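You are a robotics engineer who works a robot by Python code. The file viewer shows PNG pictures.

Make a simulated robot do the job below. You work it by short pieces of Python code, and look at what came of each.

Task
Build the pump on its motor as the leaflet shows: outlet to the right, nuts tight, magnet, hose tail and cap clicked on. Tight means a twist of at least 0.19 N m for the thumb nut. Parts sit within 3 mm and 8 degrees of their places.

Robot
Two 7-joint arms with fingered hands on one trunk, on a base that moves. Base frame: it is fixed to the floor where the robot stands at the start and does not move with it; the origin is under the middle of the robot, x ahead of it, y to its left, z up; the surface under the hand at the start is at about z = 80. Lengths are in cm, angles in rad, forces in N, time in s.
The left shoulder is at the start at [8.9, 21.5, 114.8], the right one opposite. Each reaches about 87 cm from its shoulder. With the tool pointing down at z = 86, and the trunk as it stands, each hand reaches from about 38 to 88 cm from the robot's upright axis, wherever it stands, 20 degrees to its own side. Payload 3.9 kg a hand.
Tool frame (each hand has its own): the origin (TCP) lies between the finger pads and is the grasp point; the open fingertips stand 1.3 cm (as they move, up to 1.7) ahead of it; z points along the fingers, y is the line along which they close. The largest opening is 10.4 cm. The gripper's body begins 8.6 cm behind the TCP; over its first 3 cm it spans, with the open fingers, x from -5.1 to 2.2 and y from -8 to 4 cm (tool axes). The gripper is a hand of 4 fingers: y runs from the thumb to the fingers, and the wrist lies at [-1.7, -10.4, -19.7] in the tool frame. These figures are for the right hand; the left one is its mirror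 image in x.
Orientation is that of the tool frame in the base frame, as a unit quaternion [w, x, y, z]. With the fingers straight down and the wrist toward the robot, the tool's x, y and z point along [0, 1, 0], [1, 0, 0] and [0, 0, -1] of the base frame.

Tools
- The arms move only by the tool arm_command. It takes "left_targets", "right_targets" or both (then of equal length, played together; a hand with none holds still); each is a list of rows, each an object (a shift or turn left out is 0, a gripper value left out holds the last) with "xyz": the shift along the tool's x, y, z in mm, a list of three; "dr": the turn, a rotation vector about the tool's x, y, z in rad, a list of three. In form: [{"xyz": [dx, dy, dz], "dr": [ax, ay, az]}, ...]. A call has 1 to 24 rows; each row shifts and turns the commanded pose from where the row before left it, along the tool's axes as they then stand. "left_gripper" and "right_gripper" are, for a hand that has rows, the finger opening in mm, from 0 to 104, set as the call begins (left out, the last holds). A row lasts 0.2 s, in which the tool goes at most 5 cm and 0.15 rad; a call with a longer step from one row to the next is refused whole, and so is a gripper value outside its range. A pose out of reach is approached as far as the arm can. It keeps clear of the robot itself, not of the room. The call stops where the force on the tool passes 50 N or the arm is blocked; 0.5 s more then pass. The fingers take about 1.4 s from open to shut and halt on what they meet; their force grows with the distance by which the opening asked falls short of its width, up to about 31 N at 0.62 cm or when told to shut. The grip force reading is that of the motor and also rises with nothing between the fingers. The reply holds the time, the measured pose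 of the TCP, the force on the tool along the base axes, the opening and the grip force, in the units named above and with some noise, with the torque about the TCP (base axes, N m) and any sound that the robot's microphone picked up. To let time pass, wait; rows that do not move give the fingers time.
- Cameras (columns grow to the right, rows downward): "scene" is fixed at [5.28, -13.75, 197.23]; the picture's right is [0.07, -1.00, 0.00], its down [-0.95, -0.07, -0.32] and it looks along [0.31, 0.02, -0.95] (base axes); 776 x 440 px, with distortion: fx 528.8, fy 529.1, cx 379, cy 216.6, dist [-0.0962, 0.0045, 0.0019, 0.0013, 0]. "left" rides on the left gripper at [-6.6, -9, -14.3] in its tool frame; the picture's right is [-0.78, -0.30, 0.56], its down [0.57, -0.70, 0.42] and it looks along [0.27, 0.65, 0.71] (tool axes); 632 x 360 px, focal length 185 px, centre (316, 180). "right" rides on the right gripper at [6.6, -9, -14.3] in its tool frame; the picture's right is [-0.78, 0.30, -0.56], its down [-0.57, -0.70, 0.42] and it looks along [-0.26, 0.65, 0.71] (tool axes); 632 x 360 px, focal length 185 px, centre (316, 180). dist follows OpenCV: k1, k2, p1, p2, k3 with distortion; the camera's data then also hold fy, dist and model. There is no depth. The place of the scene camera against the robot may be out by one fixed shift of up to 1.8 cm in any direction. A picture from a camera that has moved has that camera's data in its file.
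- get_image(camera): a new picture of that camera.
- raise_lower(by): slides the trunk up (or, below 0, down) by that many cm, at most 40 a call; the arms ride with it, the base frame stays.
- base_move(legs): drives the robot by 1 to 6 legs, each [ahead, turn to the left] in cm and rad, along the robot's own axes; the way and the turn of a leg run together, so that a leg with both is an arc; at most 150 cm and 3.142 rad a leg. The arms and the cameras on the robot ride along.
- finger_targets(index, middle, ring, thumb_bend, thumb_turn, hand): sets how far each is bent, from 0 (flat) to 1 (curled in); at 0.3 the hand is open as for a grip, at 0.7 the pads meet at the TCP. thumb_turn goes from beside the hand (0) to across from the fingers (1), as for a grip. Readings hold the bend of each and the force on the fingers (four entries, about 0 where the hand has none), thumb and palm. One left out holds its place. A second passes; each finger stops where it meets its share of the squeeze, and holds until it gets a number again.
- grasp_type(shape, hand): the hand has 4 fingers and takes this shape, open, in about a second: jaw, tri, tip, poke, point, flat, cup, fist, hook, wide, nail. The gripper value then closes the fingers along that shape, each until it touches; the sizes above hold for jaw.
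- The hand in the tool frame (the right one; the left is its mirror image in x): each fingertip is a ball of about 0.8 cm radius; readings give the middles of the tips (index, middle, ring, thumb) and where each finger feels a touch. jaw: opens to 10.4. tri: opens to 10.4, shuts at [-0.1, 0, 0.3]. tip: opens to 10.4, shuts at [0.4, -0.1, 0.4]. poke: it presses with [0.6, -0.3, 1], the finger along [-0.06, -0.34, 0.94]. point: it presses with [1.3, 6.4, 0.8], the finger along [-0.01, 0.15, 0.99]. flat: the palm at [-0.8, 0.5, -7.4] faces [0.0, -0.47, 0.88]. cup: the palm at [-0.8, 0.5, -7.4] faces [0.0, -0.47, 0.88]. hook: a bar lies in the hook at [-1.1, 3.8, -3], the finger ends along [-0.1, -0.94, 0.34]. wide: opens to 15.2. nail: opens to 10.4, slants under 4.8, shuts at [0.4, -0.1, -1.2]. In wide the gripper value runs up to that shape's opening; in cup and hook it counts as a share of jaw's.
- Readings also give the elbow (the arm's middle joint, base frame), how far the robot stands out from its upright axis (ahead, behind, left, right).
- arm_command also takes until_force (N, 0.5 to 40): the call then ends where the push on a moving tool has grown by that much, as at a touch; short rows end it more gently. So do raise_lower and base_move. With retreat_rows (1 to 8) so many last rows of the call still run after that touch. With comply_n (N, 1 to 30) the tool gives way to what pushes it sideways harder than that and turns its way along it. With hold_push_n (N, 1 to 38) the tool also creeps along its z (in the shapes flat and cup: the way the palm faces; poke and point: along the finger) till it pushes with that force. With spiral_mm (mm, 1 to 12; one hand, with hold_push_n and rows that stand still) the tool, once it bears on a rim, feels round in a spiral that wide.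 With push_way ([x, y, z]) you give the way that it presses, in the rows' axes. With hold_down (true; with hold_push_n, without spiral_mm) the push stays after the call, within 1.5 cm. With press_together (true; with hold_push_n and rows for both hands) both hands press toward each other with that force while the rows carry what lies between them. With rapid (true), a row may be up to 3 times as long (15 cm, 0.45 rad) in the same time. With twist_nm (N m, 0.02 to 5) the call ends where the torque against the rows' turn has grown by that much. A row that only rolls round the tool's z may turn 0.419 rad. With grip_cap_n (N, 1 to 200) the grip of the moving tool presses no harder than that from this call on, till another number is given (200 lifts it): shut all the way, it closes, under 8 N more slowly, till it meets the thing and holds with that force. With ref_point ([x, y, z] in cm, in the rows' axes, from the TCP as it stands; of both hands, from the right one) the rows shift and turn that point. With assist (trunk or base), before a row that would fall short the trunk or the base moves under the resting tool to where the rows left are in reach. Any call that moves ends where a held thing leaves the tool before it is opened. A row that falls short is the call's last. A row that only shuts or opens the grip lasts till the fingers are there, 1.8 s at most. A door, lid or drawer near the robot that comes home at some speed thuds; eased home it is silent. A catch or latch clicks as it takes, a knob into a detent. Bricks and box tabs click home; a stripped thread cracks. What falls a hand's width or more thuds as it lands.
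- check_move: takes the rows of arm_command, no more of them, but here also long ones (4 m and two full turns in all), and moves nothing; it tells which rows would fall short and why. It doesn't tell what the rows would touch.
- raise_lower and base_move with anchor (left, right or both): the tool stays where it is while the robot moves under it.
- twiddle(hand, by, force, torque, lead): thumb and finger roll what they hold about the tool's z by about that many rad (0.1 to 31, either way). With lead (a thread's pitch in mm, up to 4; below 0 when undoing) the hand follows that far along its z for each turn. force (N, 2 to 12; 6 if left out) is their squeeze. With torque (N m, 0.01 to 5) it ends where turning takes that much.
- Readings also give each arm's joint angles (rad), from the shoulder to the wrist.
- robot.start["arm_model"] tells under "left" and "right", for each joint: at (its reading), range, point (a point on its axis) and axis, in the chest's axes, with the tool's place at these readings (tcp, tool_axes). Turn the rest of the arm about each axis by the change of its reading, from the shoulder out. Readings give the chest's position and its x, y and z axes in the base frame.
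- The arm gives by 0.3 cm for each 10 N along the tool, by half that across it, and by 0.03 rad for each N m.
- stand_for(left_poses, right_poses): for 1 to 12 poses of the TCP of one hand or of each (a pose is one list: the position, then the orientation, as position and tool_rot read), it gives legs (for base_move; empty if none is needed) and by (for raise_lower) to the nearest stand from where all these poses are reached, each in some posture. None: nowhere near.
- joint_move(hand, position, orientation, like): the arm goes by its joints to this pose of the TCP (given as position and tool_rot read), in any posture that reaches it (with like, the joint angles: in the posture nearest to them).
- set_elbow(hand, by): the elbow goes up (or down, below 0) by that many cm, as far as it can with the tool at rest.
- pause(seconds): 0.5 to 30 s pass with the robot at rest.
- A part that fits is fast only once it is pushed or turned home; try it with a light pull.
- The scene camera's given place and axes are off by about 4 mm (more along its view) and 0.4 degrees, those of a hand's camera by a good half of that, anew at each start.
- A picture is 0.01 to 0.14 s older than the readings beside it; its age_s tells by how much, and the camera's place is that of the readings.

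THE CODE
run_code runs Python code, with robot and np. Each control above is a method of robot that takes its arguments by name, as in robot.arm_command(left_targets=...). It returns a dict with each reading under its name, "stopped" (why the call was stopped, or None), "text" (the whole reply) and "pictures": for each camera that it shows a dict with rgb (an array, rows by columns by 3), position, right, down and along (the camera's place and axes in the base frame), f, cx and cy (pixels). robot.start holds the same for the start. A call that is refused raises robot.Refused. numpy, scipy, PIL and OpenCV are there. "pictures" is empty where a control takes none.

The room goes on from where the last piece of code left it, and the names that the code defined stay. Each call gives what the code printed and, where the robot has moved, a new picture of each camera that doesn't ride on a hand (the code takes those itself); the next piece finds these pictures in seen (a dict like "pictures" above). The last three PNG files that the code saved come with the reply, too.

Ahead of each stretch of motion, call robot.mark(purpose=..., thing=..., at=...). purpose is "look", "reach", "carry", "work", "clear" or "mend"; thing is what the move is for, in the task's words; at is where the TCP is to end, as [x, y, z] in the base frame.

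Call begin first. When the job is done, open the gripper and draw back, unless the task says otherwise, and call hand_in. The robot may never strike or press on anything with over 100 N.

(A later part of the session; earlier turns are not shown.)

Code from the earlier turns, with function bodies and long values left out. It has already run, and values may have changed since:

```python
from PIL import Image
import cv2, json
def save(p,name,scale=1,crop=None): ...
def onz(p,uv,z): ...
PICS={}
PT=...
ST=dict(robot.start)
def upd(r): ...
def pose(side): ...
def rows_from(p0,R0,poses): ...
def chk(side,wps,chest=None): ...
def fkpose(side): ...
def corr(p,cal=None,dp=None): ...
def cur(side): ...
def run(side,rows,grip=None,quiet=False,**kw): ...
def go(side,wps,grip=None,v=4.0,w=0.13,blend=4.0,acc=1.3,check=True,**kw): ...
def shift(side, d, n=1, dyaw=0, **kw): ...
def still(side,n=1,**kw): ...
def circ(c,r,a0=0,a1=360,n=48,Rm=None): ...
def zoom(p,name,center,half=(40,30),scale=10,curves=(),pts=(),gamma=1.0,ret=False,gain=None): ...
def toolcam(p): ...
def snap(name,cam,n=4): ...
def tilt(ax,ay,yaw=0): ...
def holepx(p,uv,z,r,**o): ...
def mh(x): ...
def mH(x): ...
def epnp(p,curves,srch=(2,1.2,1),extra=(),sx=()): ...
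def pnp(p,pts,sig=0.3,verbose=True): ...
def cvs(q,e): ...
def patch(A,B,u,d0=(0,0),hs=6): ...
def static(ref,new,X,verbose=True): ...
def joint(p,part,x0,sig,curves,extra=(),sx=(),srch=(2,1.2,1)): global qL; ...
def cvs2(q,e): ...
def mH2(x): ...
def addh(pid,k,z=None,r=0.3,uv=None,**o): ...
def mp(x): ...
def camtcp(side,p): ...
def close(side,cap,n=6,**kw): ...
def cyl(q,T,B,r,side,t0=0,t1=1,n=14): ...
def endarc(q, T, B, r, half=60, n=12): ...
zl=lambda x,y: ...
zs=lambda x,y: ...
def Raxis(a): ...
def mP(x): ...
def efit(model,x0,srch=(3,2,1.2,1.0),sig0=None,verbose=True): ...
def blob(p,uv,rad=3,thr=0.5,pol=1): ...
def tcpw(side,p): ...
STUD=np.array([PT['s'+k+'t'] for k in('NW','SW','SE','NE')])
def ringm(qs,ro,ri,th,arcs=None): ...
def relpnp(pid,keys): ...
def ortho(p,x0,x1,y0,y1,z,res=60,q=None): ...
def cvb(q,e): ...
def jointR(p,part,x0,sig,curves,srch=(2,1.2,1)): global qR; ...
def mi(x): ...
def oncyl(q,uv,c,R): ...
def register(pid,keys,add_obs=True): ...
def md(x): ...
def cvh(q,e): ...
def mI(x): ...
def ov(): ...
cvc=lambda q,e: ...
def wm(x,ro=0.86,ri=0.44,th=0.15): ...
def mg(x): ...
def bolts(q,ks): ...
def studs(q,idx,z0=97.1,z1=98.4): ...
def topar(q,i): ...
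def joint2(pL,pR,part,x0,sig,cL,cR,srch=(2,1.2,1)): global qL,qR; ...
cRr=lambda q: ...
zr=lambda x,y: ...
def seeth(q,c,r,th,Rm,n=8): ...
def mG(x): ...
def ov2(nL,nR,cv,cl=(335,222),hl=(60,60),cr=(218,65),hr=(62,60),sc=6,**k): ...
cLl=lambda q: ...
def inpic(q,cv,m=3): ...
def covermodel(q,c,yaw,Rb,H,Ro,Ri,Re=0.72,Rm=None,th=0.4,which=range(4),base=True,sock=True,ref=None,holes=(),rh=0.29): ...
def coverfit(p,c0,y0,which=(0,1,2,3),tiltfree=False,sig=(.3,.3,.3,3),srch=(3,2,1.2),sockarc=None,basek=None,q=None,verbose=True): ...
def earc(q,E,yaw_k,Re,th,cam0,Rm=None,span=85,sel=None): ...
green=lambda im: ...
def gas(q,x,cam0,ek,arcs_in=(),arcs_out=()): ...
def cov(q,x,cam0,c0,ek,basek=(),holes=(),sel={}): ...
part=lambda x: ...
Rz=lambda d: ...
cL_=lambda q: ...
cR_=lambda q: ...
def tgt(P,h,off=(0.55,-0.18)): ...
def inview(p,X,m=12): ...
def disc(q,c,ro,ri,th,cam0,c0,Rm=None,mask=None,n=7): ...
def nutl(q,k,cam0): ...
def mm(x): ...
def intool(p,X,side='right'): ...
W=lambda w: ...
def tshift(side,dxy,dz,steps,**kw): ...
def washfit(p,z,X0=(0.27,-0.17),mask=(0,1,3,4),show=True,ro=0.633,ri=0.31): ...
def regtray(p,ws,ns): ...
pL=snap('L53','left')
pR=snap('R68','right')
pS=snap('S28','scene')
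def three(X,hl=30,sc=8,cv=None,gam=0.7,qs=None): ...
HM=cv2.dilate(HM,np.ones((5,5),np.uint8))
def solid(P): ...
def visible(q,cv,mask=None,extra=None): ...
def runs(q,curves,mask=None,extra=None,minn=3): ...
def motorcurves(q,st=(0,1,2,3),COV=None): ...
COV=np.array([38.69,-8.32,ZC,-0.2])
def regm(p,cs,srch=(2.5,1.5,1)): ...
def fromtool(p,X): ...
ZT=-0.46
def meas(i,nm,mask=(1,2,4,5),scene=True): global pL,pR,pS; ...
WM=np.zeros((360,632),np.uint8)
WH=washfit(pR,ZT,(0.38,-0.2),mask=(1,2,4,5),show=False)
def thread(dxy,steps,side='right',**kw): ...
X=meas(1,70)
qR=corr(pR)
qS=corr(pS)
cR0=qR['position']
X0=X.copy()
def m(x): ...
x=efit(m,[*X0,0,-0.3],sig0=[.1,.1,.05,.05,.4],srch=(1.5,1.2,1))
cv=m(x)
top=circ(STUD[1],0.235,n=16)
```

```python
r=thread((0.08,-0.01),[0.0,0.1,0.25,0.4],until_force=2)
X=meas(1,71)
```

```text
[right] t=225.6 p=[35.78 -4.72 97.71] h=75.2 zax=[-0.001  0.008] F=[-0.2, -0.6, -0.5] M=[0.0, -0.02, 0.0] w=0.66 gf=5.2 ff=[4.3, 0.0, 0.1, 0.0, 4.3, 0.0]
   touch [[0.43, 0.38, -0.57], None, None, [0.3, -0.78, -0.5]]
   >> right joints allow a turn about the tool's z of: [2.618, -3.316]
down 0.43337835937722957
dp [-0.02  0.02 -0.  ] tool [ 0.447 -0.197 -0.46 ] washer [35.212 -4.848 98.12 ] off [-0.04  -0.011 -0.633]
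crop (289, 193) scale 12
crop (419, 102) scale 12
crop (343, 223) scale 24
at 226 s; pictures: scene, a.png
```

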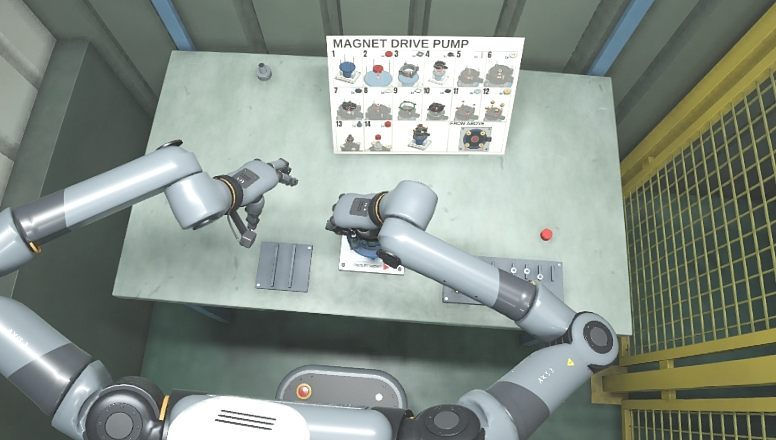

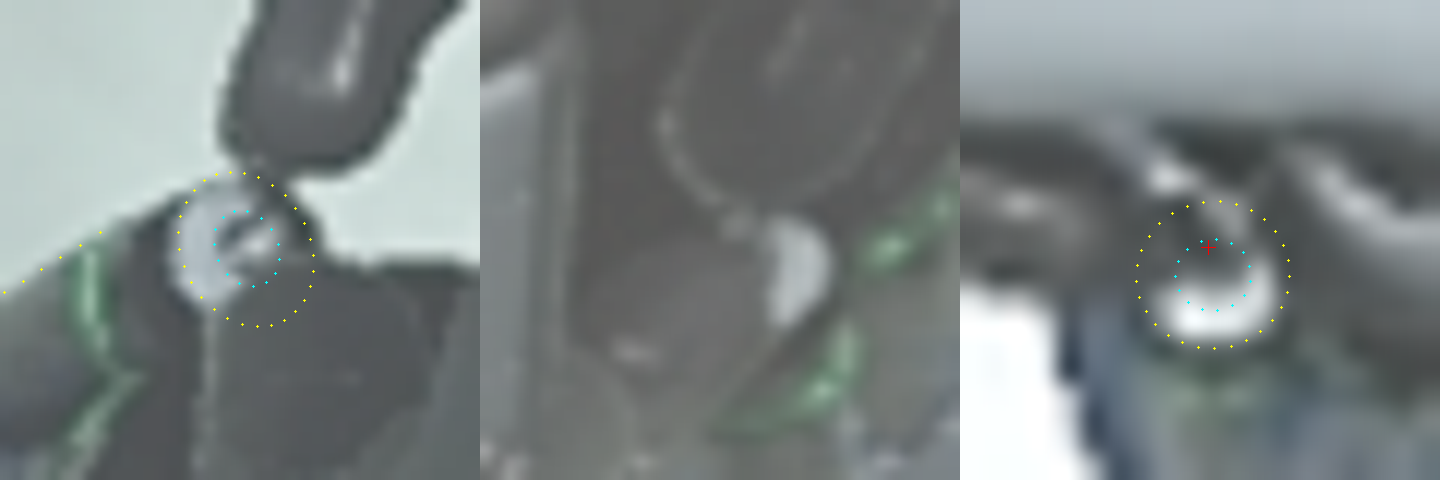

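```python
robot.mark(purpose='clear',thing='steel washer',at=[35.8,-4.7,103.5])
r=still('right',1,grip=18)
pR=snap('R72','right');im1=zoom(pR,'',(305,218),half=(25,25),scale=10,gamma=0.6,ret=True)
h=-10;t=tgt(W(2),h,(0.45,-0.15));print(t)
p0=cur('right')[0]
wps=[(p0[0],p0[1],103.5,75),(34.5,-24,103.5,45),(*t,88,h),(*t,83.5,h)]
print(chk('right',wps+[(*t,82,h)]))
Image.fromarray(im1).save('a.png')
```

```text
[right] t=227.0 p=[35.73 -4.69 97.72] h=75.3 zax=[-0.001  0.008] F=[-0.02, -0.08, 0.24] M=[-0.02, 0.0, 0.03] w=1.82 gf=0.0 ff=[0.0, 0.0, 0.1, 0.0, 0.0, 0.1]
   >> right joints allow a turn about the tool's z of: [2.618, -3.316]
crop (280, 193) scale 10
[ 34.129 -43.725]
every row is in reach
at 227 s; pictures: scene, a.png
```

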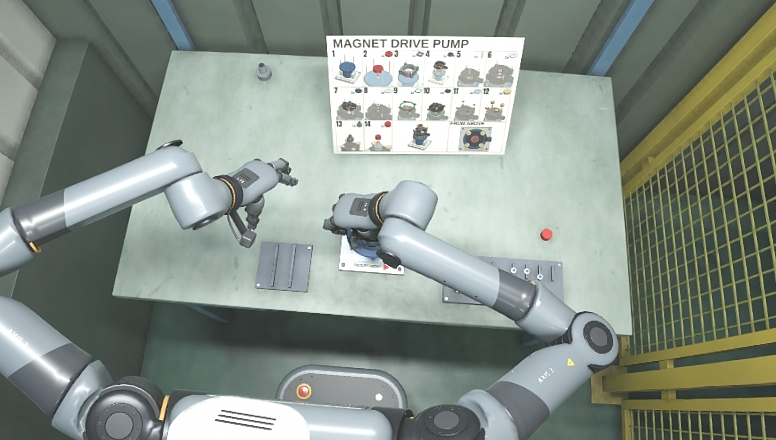

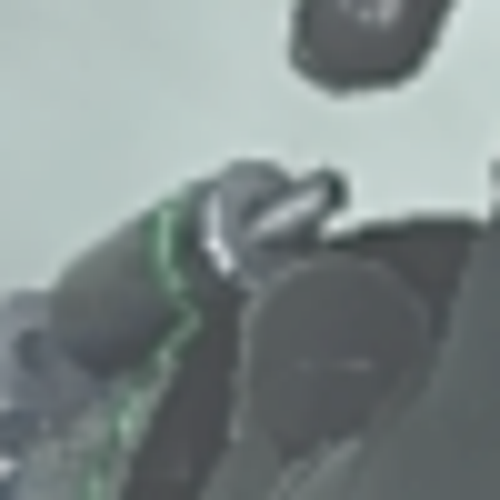

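```python
robot.mark(purpose='reach',thing='steel washer',at=[*t,82.05])
r=go('right',wps,blend=5)
NP=73
def hover(w,ws,ns):
    global pR,NP
    pR=snap('R%d'%NP,'right');NP+=1;regtray(pR,ws,ns);X=intool(pR,W(w));print('in tool',X,ST['right_fingertips'])
    zoom(pR,'a.png',(300,222),half=(60,45),scale=10,gamma=0.7,curves=[circ(W(k),0.633,n=20) for k in set(ws+[w])]+[circ(PT[k],0.25,n=12) for k in ns]);return X
X=hover(2,[1,2],['nut1','nut2','nut3'])
```

```text
[right] t=231.0 p=[ 34.03 -43.75  83.52] h=-9.9 zax=[-0.002  0.001] F=[-0.2, 0.2, -1.0] M=[-0.01, -0.01, -0.02] w=1.88 gf=0.1 ff=[0.0, 0.0, 0.0, 0.0, 0.0, 0.1]
   >> right joints allow a turn about the tool's z of: [1.571, -0.524]
in tool [ 0.247 -0.142  1.013] [[0.93, 1.6, -1.19], [-1.09, -0.4, -4.64], [-3.02, -0.67, -5.45], [0.02, -1.74, -1.31]]
a.png crop (240, 177) scale 10
at 231 s; pictures: scene, a.png
```

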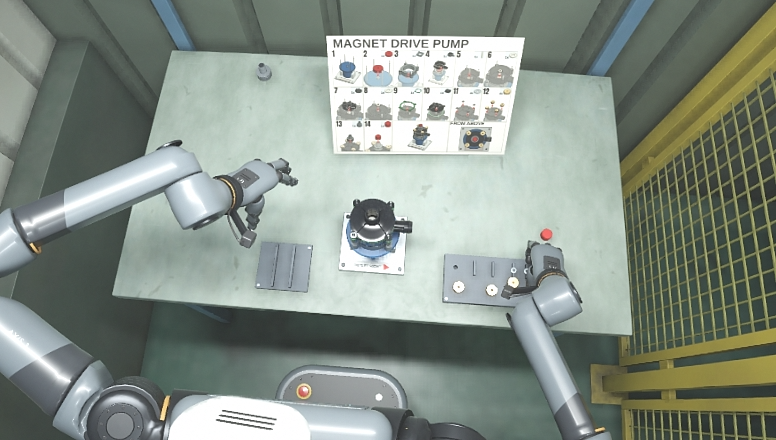

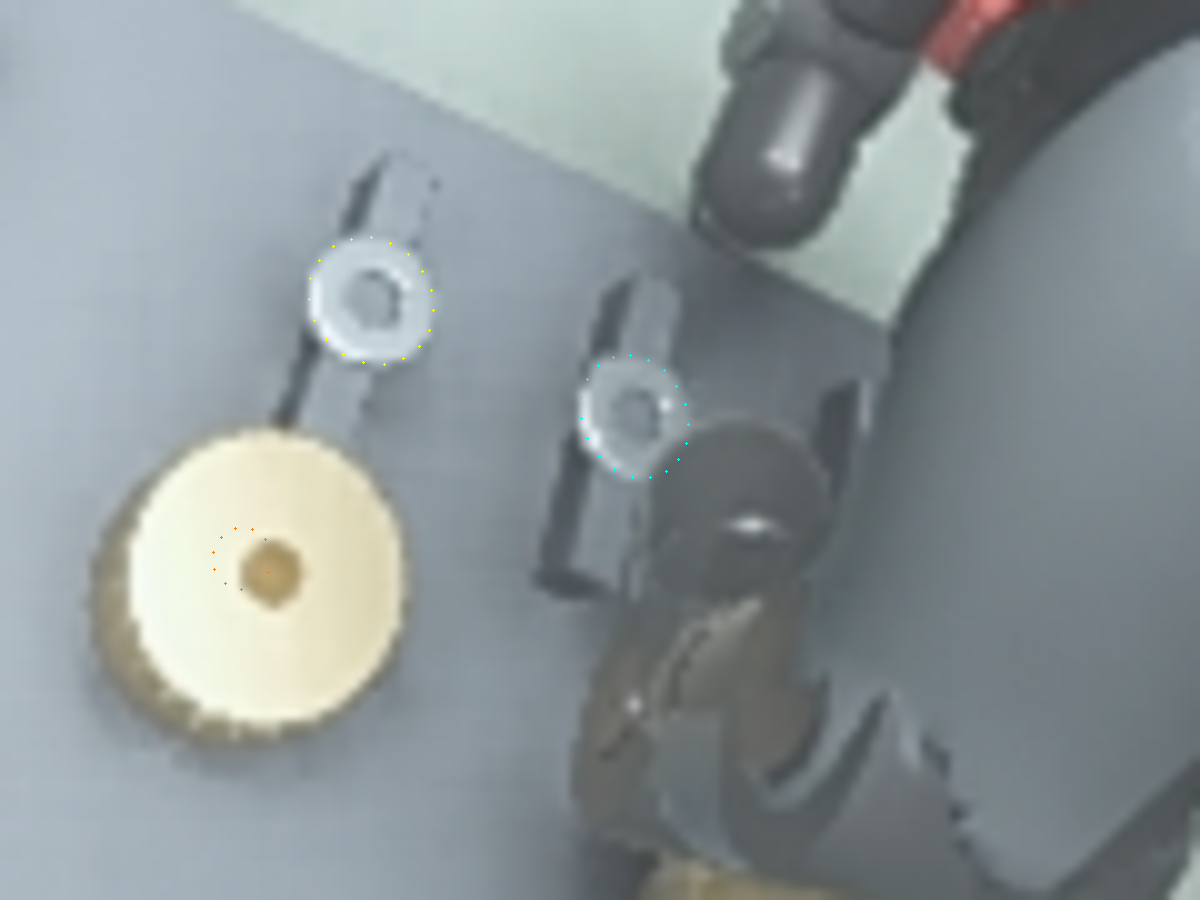

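```python
u,_=holepx(pR,(266.7,233.8),PT['nut3'][2],0.25);PT['nut3']=onz(corr(pR),u,PT['nut3'][2]);print(PT['nut3'])
def down(w,ws,ns,X,dxy=None):
    global pR,NP
    d=X[2]+0.45;dxy=dxy if dxy is not None else (X[0]-0.28,X[1]+0.16)
    z0=cur('right')[0][2];r=tshift('right',dxy,0,[d*0.35,d*0.65,d-0.25,d-0.1,d+0.05,d+0.2,d+0.35],until_force=2);print('down',z0-cur('right')[0][2],'expected',d)
    pR=snap('R%d'%NP,'right');NP+=1;regtray(pR,ws,ns);print('in tool',intool(pR,W(w)),washfit(pR,-0.45,(0.3,-0.17),mask=(1,2,4,5)))
down(2,[1],['nut1','nut2','nut3'],X)
```

```text
[ 31.105 -39.969  83.144]
[right] t=233.0 p=[ 34.19 -43.88  82.12] h=-9.8 zax=[-0.001 -0.001] F=[0.5, 0.7, 1.0] M=[0.01, -0.04, 0.02] w=1.91 gf=0.0 ff=[0.0, 0.0, 0.1, 0.1, 0.6, 0.0]
   touch [None, None, None, [0.64, -1.3, -0.44]]
   >> right joints allow a turn about the tool's z of: [3.665, -0.524] | stopped in row 7 (right hand): the force on the tool changed by as much as was asked; the commanded pose now lies on the row's line, as far along as the tool got
down 1.3985678173363283 expected 1.462808866402656
a.png crop (282, 190) scale 16
in tool [ 0.299 -0.26  -0.466] [ 0.297 -0.236 -0.45 ]
at 233 s; pictures: scene, a.png
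```

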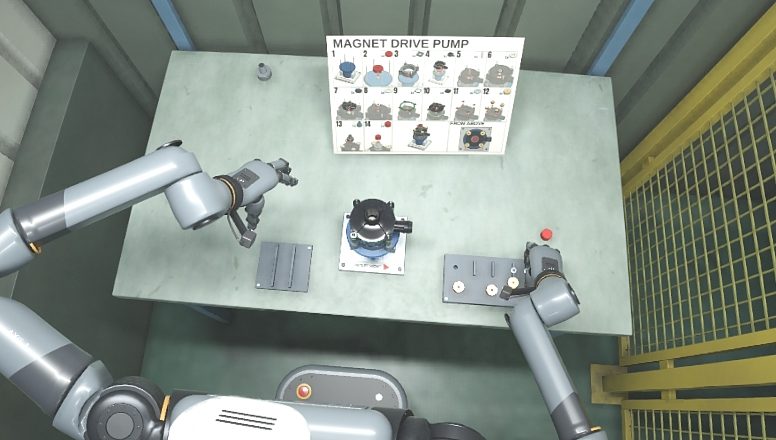

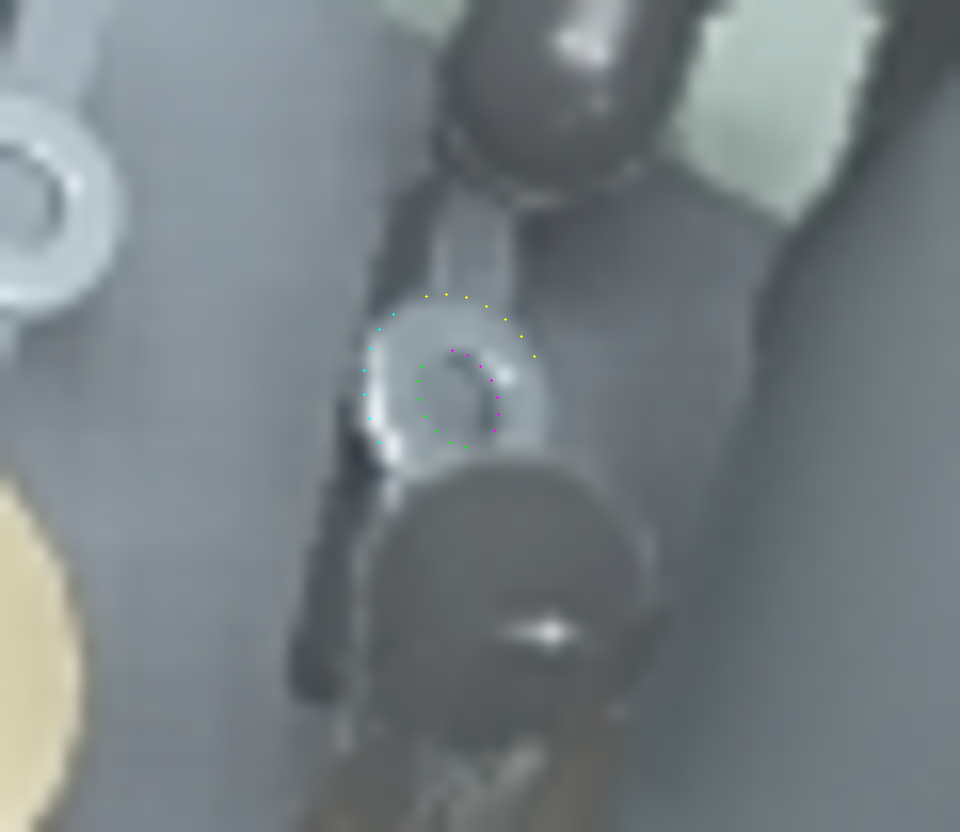

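```python
def pickw(i,h,push=2.5):
    global pR,NP,WH
    kw=dict(hold_push_n=push) if push else {}
    r=still('right',1,grip=0,grip_cap_n=5,**kw)
    good=lambda:ST['right_grip_width']>0.45 and min(ST['right_finger forces'][0],ST['right_finger forces'][4])>1.5
    ok=good();t=tgt(STUD[i],h,(0.5,-0.27))
    if ok:
        robot.mark(purpose='carry',thing='steel washer',at=[*t,97.7]);r=shift('right',[0,0,0.9],n=1);ok=good()
    pR=snap('R%d'%NP,'right');NP+=1;WH=washfit(pR,ZT,(0.38,-0.18),mask=(1,2,4,5),show=False);print('held at',WH)
    zoom(pR,'b.png',(312,216),half=(30,26),scale=12,gamma=0.7)
    return ok and abs(WH[0]-0.37)<0.15,t
def carryw(i,h,t,z=98.85):
    global NP
    p0,R0=cur('right');h0=np.degrees(np.arctan2(R0[1,1],R0[0,1]))
    r=go('right',[(p0[0],p0[1]+0.5,92,h0+5),(p0[0]*0.6+t[0]*0.4,-26,104,h0*0.45+h*0.55),(*t,104,h),(*t,z,h)],v=3.6,blend=5)
    X=meas(i,NP);NP+=1;return X
ok,t=pickw(0,90)
if ok: X=carryw(0,90,t)
```

```text
[right] t=234.3 p=[ 34.14 -43.87  82.17] h=-9.9 zax=[ 0.001 -0.001] F=[0.4, 0.0, 2.2] M=[0.0, -0.04, -0.01] w=0.71 gf=5.1 ff=[6.1, 0.0, 0.1, 0.0, 4.5, 0.0]
   touch [[0.61, 0.51, -0.43], None, None, [0.44, -0.98, -0.51]]
   >> right joints allow a turn about the tool's z of: [3.665, -0.524]
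[right] t=235.0 p=[ 34.17 -43.86  82.87] h=-10.0 zax=[-0. -0.] F=[0.7, 0.6, 0.4] M=[0.0, 0.0, 0.01] w=0.68 gf=5.2 ff=[3.9, 0.1, 0.1, 0.0, 3.8, 0.1]
   touch [[0.63, 0.36, -0.61], None, None, [0.3, -0.89, -0.46]]
   >> right joints allow a turn about the tool's z of: [3.665, -0.524]
held at [ 0.342 -0.213 -0.46 ]
b.png crop (282, 190) scale 12
[right] t=237.1 p=[ 35.74 -35.15  97.74] h=19.2 zax=[ 0.005 -0.004] F=[-0.8, -0.6, 0.3] M=[-0.01, 0.0, -0.01] w=0.0 gf=4.0 ff=[0.0, 0.0, 0.1, 0.1, 0.0, 0.1]
   >> right joints allow a turn about the tool's z of: [2.269, -3.491] | heard: thud | stopped in row 9 (right hand): the held thing left the tool; the commanded pose is now the measured one
dp [-0.06  0.02  0.  ] tool [ 0.257 -0.37  -0.46 ] washer [ 35.211 -34.9    98.15 ] off [ -6.919 -30.034  -0.601]
crop (290, 196) scale 12
crop (365, 97) scale 12
crop (346, 190) scale 24
at 237 s; pictures: scene, b.png, a.png
```

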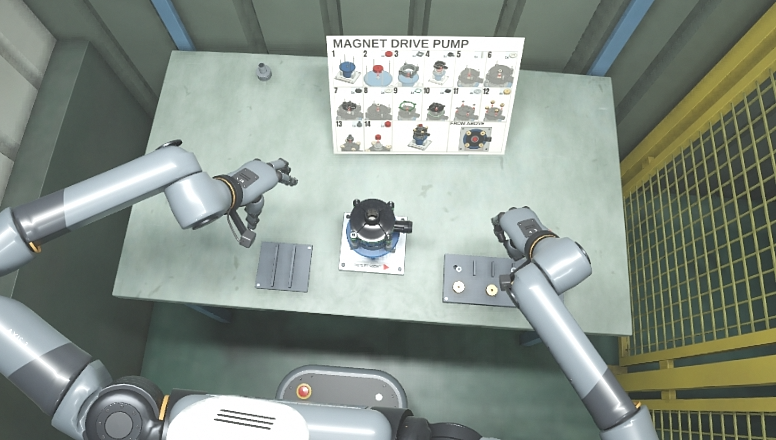

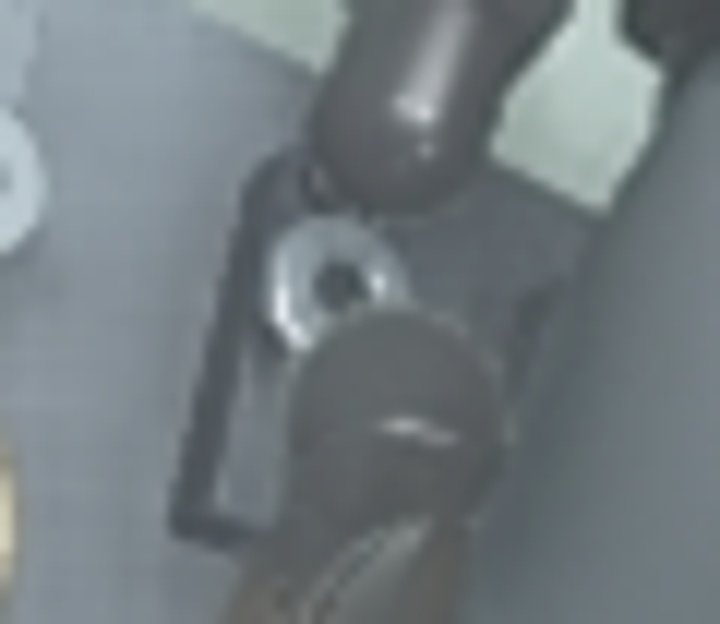

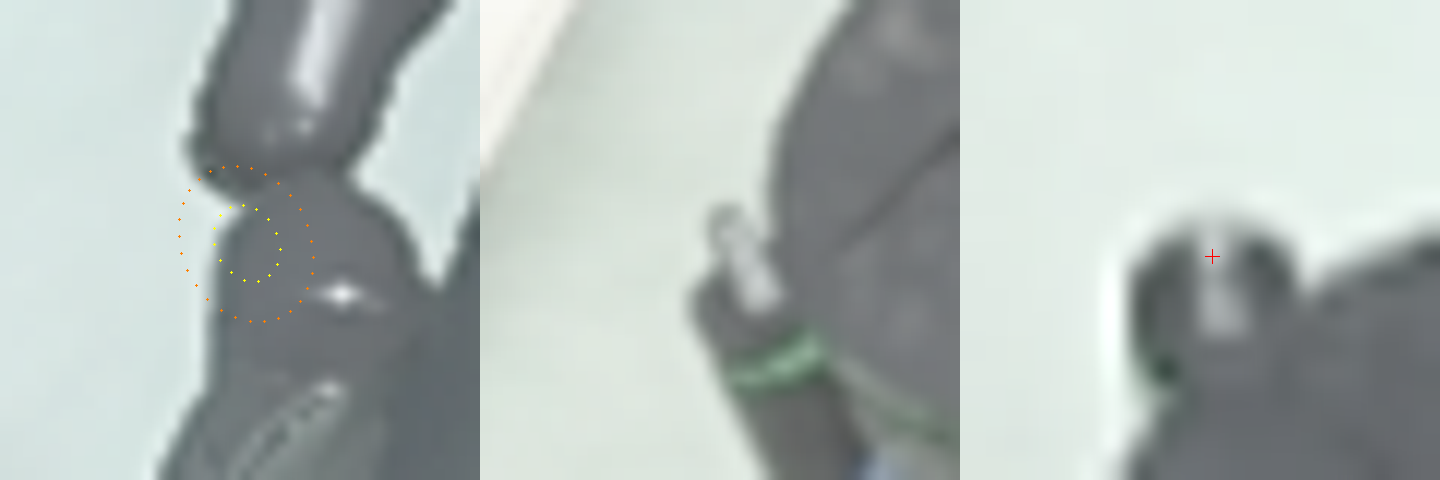

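```python
save(pR,'a.png',2.3);zoom(pS,'b.png',(480,275),half=(50,35),scale=12);zoom(pL,'c.png',[33,-32,82],half=(60,45),scale=10)
```

```text
b.png crop (430, 240) scale 12
c.png crop (471, 15) scale 10
at 237 s; pictures: a.png, b.png, c.png
```

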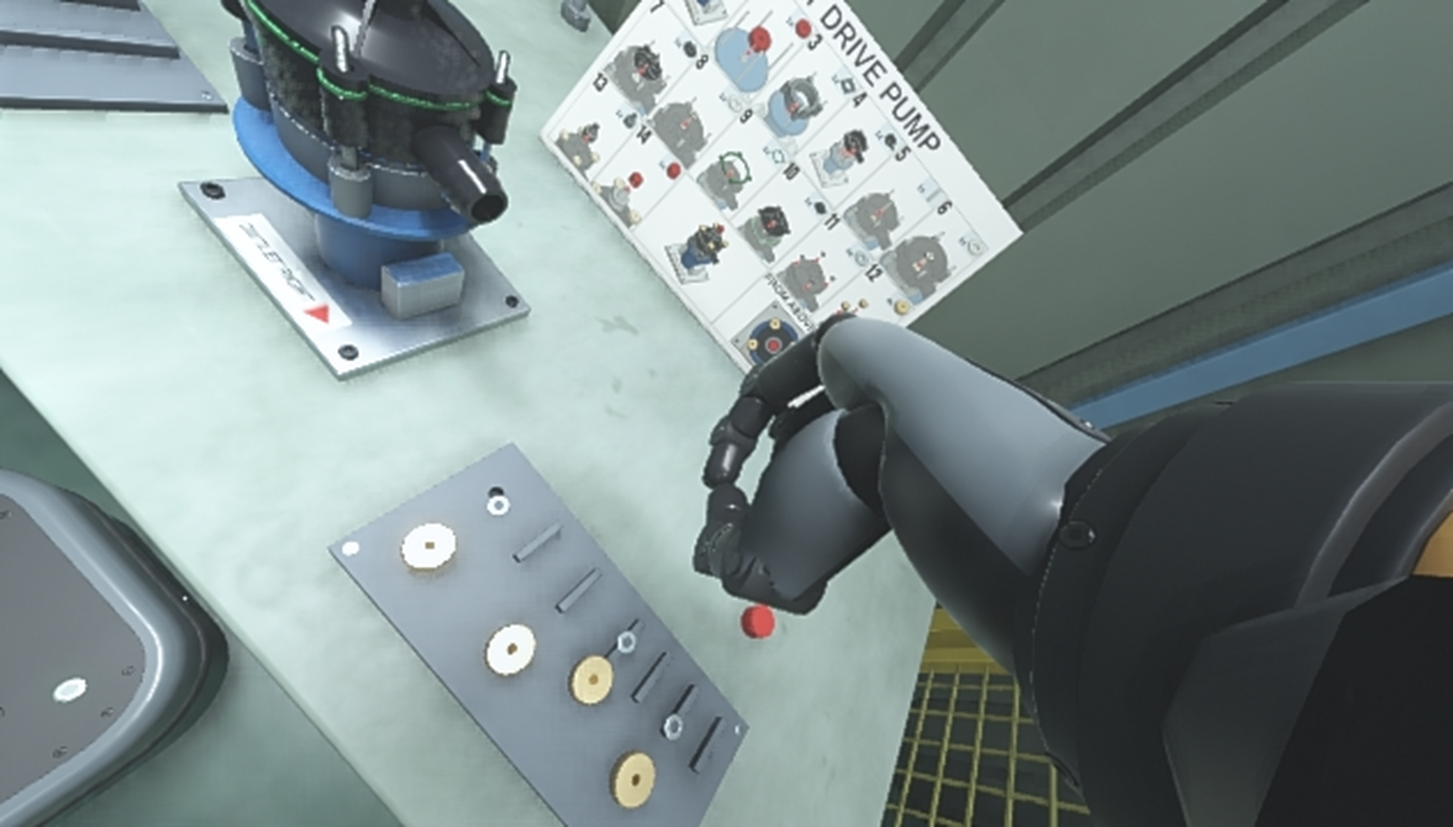

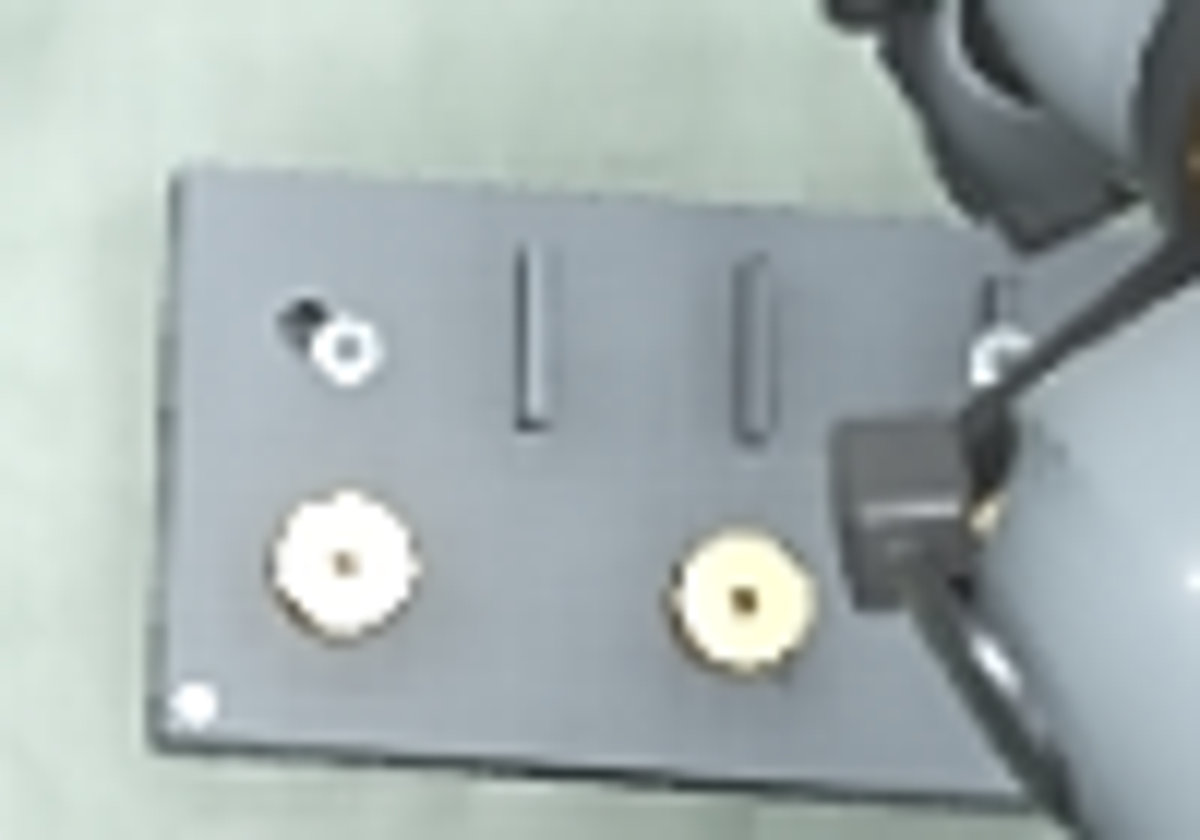

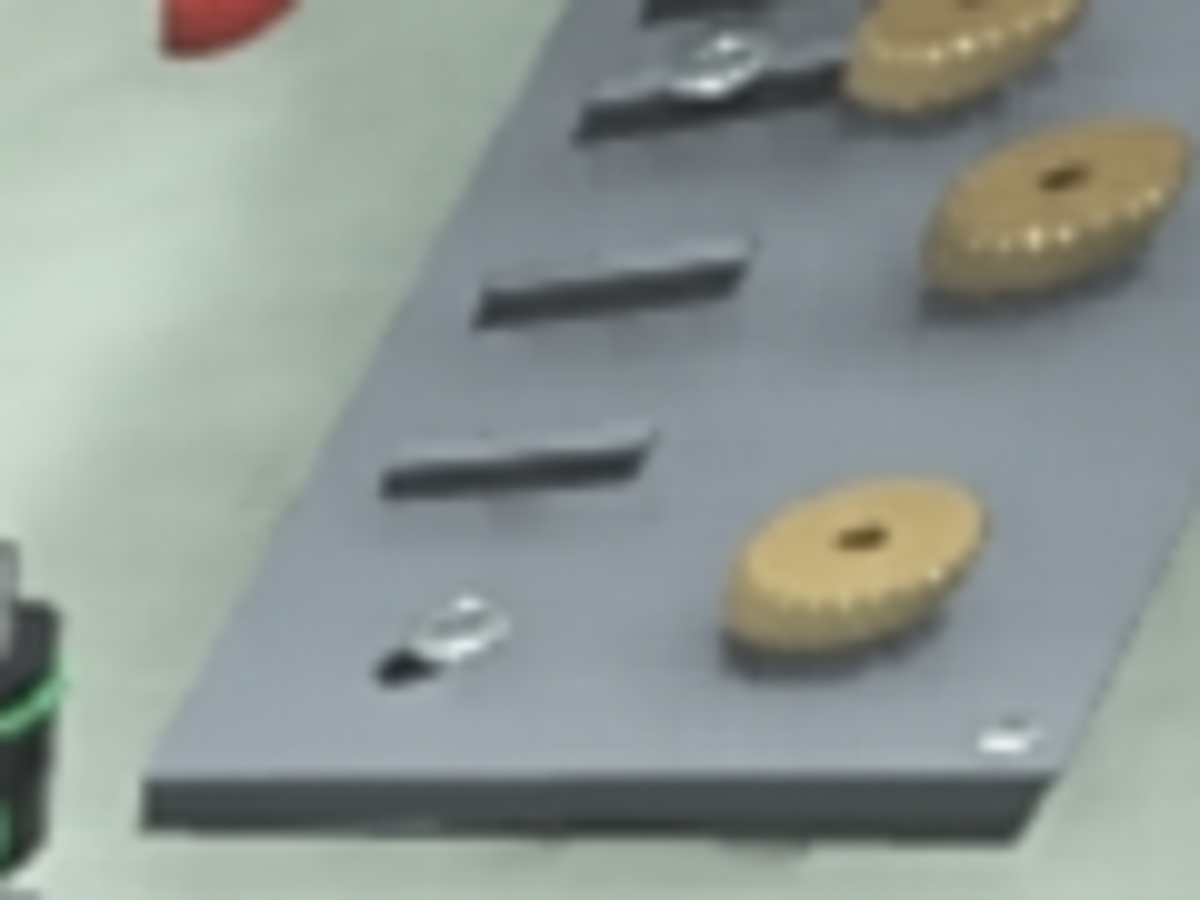

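```python
print([ (k,PICS[k]['tips'][[0,3]].tolist()) for k in('R66','R67','R68','R69','R74','R75','R76')])
ks=('R67','R68','R69','R75','R76','R49')
ims=[zoom(toolcam(PICS[k]),'',(312,213),half=(16,16),scale=15,gamma=0.55,ret=True,curves=[circ([0.39,-0.18,-0.46],0.633,n=24)]) for k in ks]
save(np.vstack([np.hstack(ims[:3]),np.hstack(ims[3:])]),'a.png')
```

```text
[('R66', [[0.79, 0.93, -1.18], [-0.01, -1.48, -1.29]]), ('R67', [[0.79, 0.93, -1.18], [-0.01, -1.48, -1.29]]), ('R68', [[0.79, 0.93, -1.18], [-0.01, -1.48, -1.29]]), ('R69', [[0.79, 0.93, -1.18], [0.12, -1.42, -1.31]]), ('R74', [[0.93, 1.6, -1.19], [0.05, -1.84, -1.29]]), ('R75', [[0.76, 0.89, -1.07], [0.08, -1.55, -1.39]]), ('R76', [[0.71, 0.36, -1.11], [-0.03, -0.84, -1.27]])]
crop (296, 197) scale 15
crop (296, 197) scale 15
crop (296, 197) scale 15
crop (296, 197) scale 15
crop (296, 197) scale 15
crop (296, 197) scale 15
at 237 s; pictures: a.png
```

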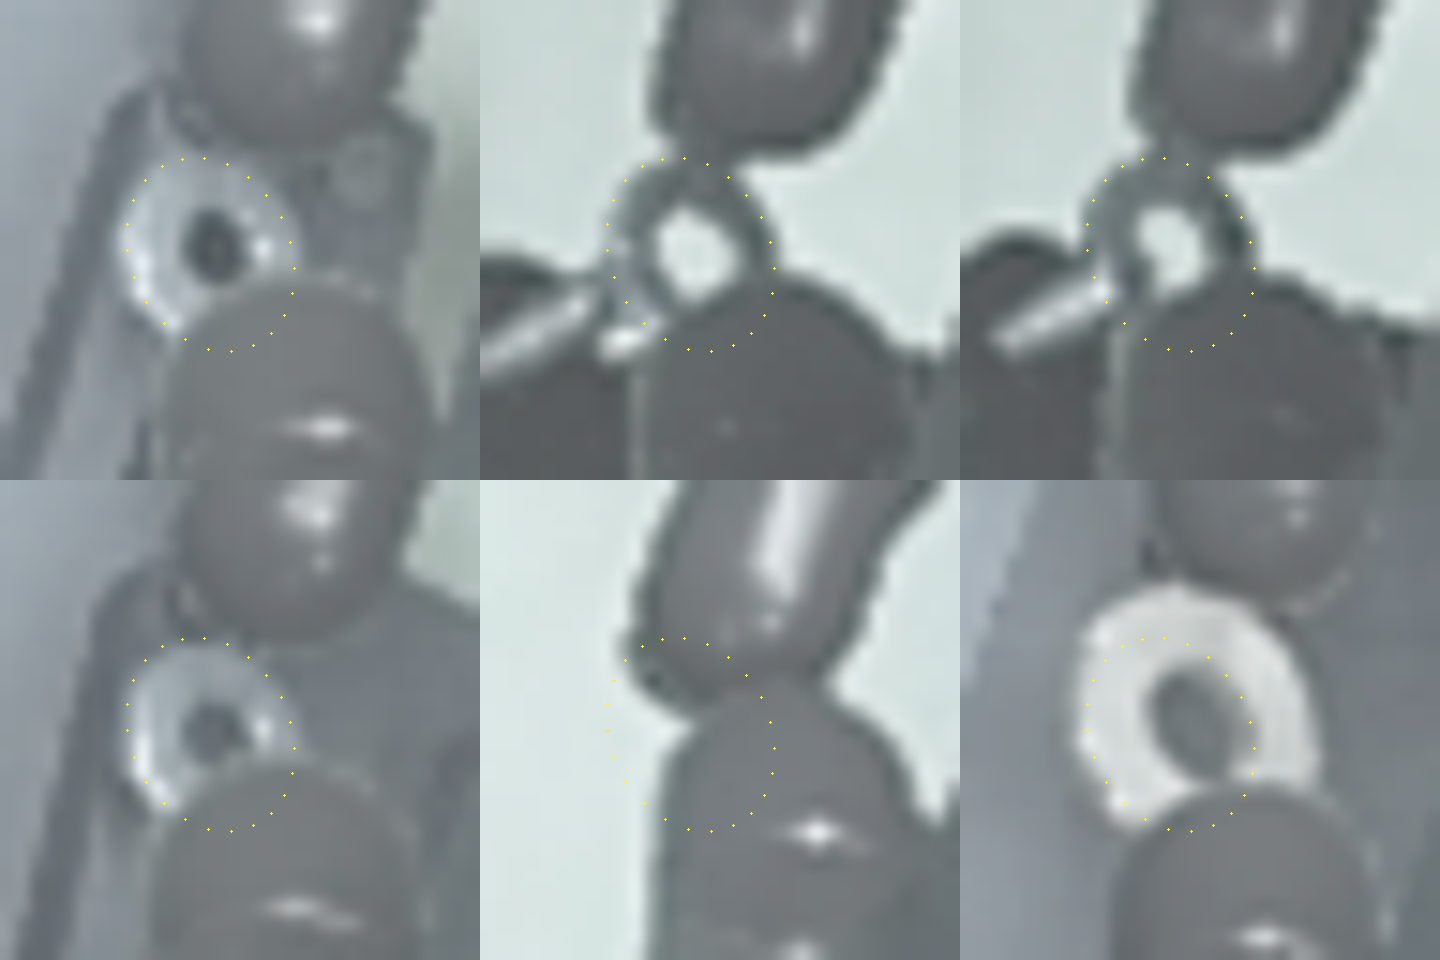

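```python
WP={w:W(w) for w in(1,2,3,4)};W=lambda w:WP[w]
print(regtray(pR,[1,3],['nut1','nut2','nut3','nut4']))
q=corr(pR);X0=onz(q,(498/2.3,505/2.3),81.63);x=efit(lambda x:disc(q,[x[0],x[1],81.63],0.633,0.31,0.08,q['position'],X0),X0[:2],sig0=[.3,.3],srch=(2,1.2,1));WP[2]=np.r_[x,81.63]
print(onz(corr(pS),(430+347/12-0.5,240+350/12-0.5),81.63))
h=30;t=tgt(W(2),h,(0.48,-0.15))
robot.mark(purpose='mend',thing='steel washer',at=[*t,81.2])
r=go('right',[(*t,89,h),(*t,83.0,h)],grip=18,blend=5)
X=hover(2,[2],['nut1','nut2'])
```

```text
[-0.023 -0.115  0.033 -0.005  0.004  0.003]
fit [ 33.767 -27.97 ] sd [0.015 0.017] med px 0.09 n [7, 7, 7, 7, 7, 7]
[ 33.697 -28.023  81.63 ]
[right] t=239.0 p=[ 34.23 -28.31  82.79] h=30.1 zax=[ 0.    -0.006] F=[0.0, 0.1, -0.4] M=[0.0, 0.0, 0.02] w=1.73 gf=0.1 ff=[0.1, 0.0, 0.0, 0.0, 0.1, 0.1]
   >> right joints allow a turn about the tool's z of: [2.269, -3.665]
in tool [ 0.286 -0.34   1.304] [[0.88, 1.59, -1.28], [-1.04, -0.37, -4.63], [-2.96, -0.64, -5.44], [-0.1, -1.68, -1.25]]
a.png crop (240, 177) scale 10
at 239 s; pictures: scene, a.png
```

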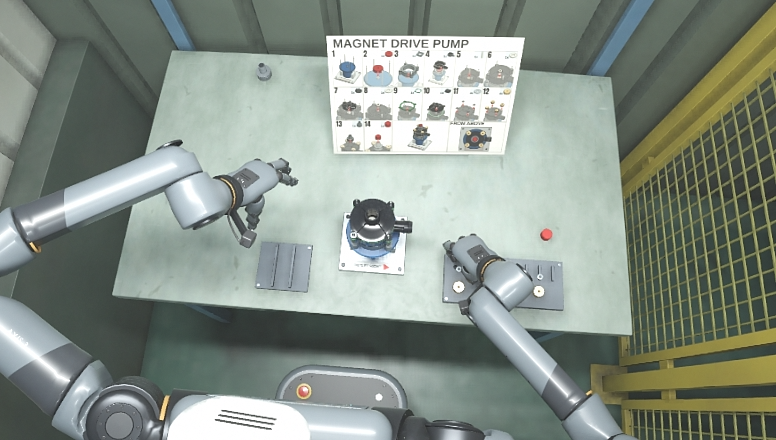

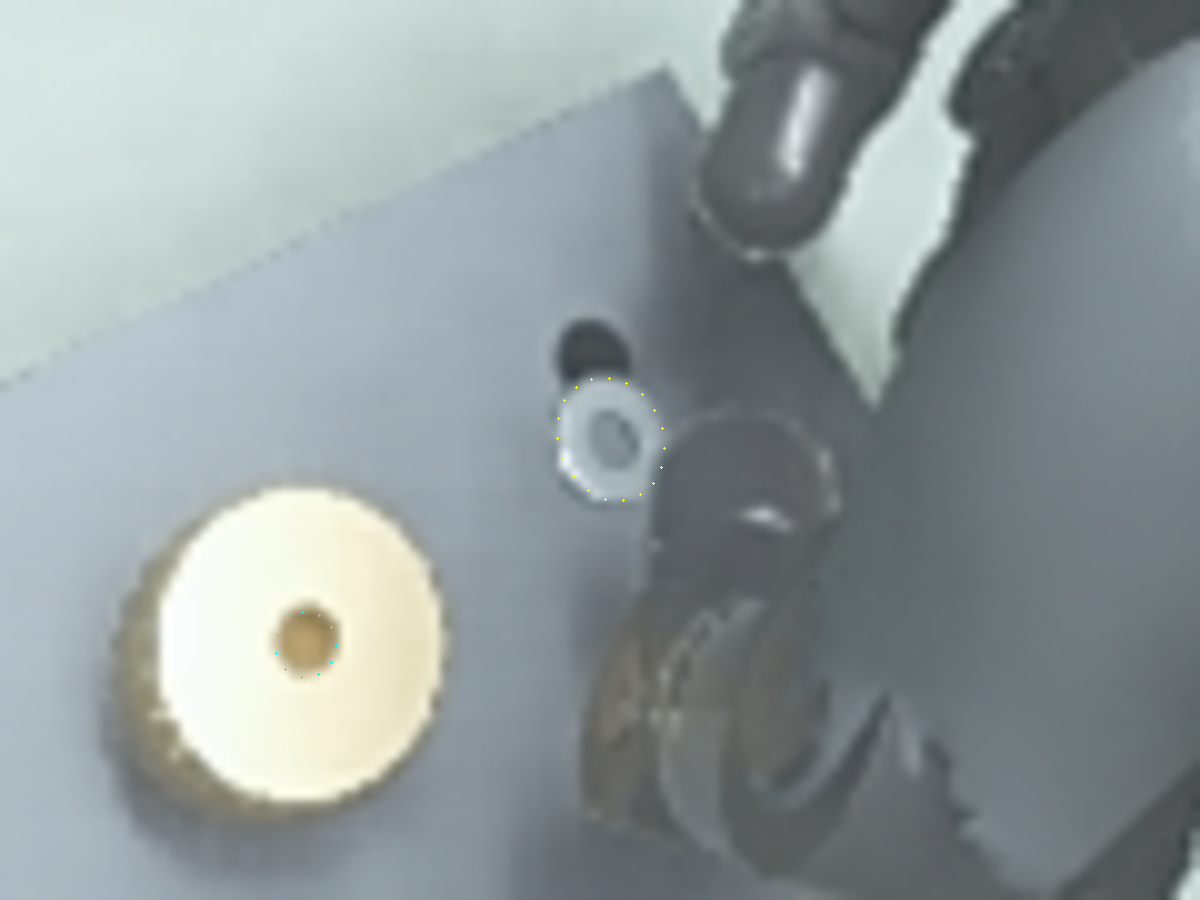

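```python
down(2,[2],['nut1','nut2'],X,dxy=(X[0]-0.29,X[1]+0.14))
```

```text
[right] t=240.9 p=[ 33.99 -28.4   81.08] h=30.0 zax=[-0.001 -0.005] F=[-0.8, -0.5, 2.3] M=[0.01, -0.01, 0.01] w=1.81 gf=0.0 ff=[1.1, 0.0, 0.1, 0.1, 0.0, 0.1]
   touch [[0.97, 1.63, -0.47], None, None, None]
   >> right joints allow a turn about the tool's z of: [2.443, -3.665] | stopped in row 7 (right hand): the force on the tool changed by as much as was asked; the commanded pose now lies on the row's line, as far along as the tool got
down 1.7145923779864347 expected 1.7544284047241863
a.png crop (282, 190) scale 16
in tool [ 0.29  -0.165 -0.396] [ 0.293 -0.216 -0.45 ]
at 241 s; pictures: scene, a.png
```

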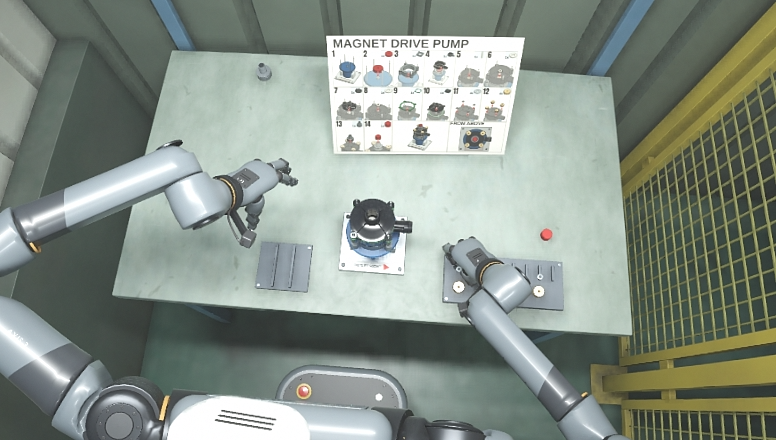

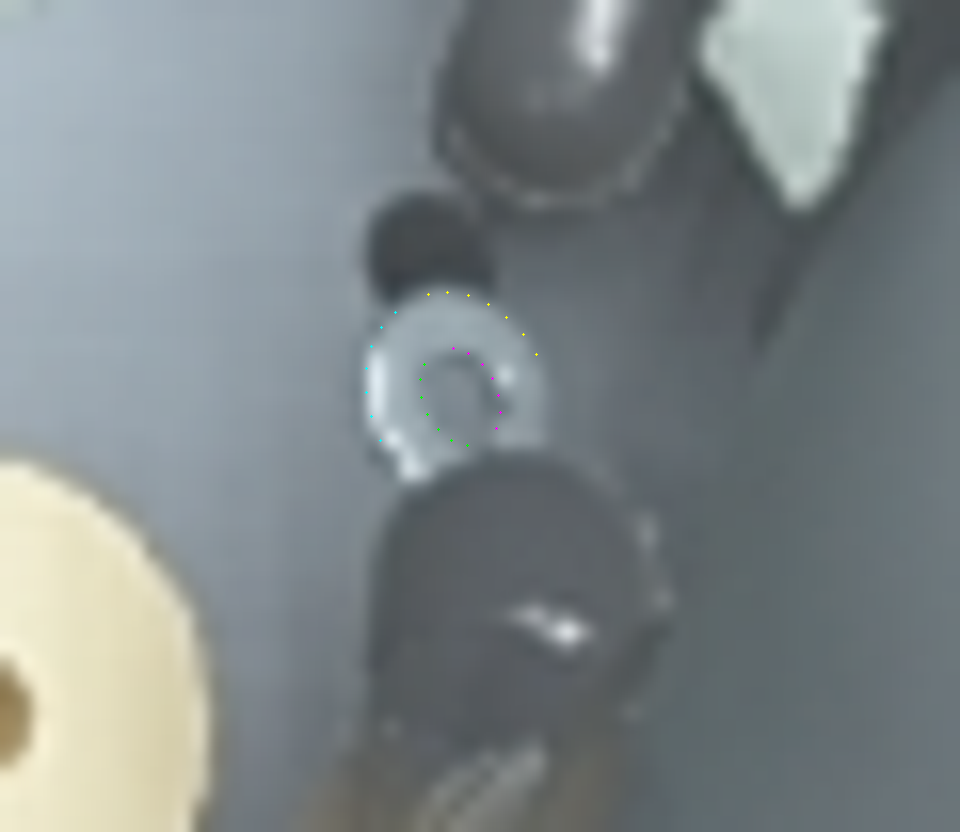

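```python
r=still('right',2,hold_push_n=4)
r=still('right',1,grip=0,grip_cap_n=5,hold_push_n=4)
good=lambda:ST['right_grip_width']>0.45 and min(ST['right_finger forces'][0],ST['right_finger forces'][4])>1.2
def watch(n=2,dt=1.0):
    global NP,pR,WH
    ims=[]
    for i in range(n+1):
        if i: upd(robot.pause(seconds=dt))
        pR=snap('R%d'%NP,'right',n=8);NP+=1;WH=washfit(pR,ZT,(0.38,-0.18),mask=(1,2,4,5),show=False);print(ST['clock'],WH,ST.get('right_touch'),ST['right_finger forces'],ST['right_grip_width'])
        ims.append(zoom(toolcam(pR),'',(312,213),half=(16,16),scale=15,gamma=0.55,ret=True,curves=[circ([0.39,-0.18,-0.46],0.633,n=24)]))
    save(np.hstack(ims),'a.png')
if good():
    r=shift('right',[0,0,0.6],n=1)
    watch()
```

```text
[right] t=241.6 p=[ 34.06 -28.35  81.16] h=30.1 zax=[ 0.001 -0.004] F=[0.48, -0.63, 3.07] M=[0.04, -0.02, 0.02] w=1.84 gf=0.1 ff=[2.7, 0.1, 0.0, 0.0, 0.9, 0.0]
   touch [[0.91, 1.48, -0.49], None, None, [0.53, -1.35, -0.47]]
   >> right joints allow a turn about the tool's z of: [2.443, -3.665]
[right] t=242.3 p=[ 34.13 -28.31  81.21] h=30.1 zax=[ 0.002 -0.004] F=[0.8, -0.1, 5.5] M=[0.02, 0.05, 0.0] w=0.87 gf=4.0 ff=[4.3, 0.0, 0.0, 0.1, 4.2, 0.0]
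   touch [[0.6, 0.68, -0.51], None, None, [0.47, -0.83, -0.45]]
   >> right joints allow a turn about the tool's z of: [2.443, -3.665]
[right] t=243.0 p=[ 33.97 -28.33  81.6 ] h=30.0 zax=[-0.001 -0.004] F=[0.0, -0.3, 0.2] M=[-0.01, 0.04, -0.01] w=0.69 gf=4.4 ff=[3.7, 0.0, 0.1, 0.1, 3.8, 0.0]
   touch [[0.3, 0.35, -0.5], None, None, [0.08, -0.94, -0.5]]
   >> right joints allow a turn about the tool's z of: [2.443, -3.665]
243.0 [ 0.263 -0.145 -0.46 ] [[0.3, 0.35, -0.5], None, None, [0.08, -0.94, -0.5]] [3.7, 0.0, 0.1, 0.1, 3.8, 0.0] 0.69
crop (296, 197) scale 15
244.0 [ 0.291 -0.17  -0.46 ] [[0.27, 0.41, -0.48], None, None, [0.28, -0.92, -0.52]] [4.5, 0.0, 0.0, 0.0, 4.5, 0.0] 0.63
crop (296, 197) scale 15
245.0 [ 0.288 -0.166 -0.46 ] [[0.29, 0.44, -0.51], None, None, [0.22, -0.87, -0.53]] [4.6, 0.1, 0.0, 0.0, 4.4, 0.0] 0.63
crop (296, 197) scale 15
at 245 s; pictures: scene, a.png
```

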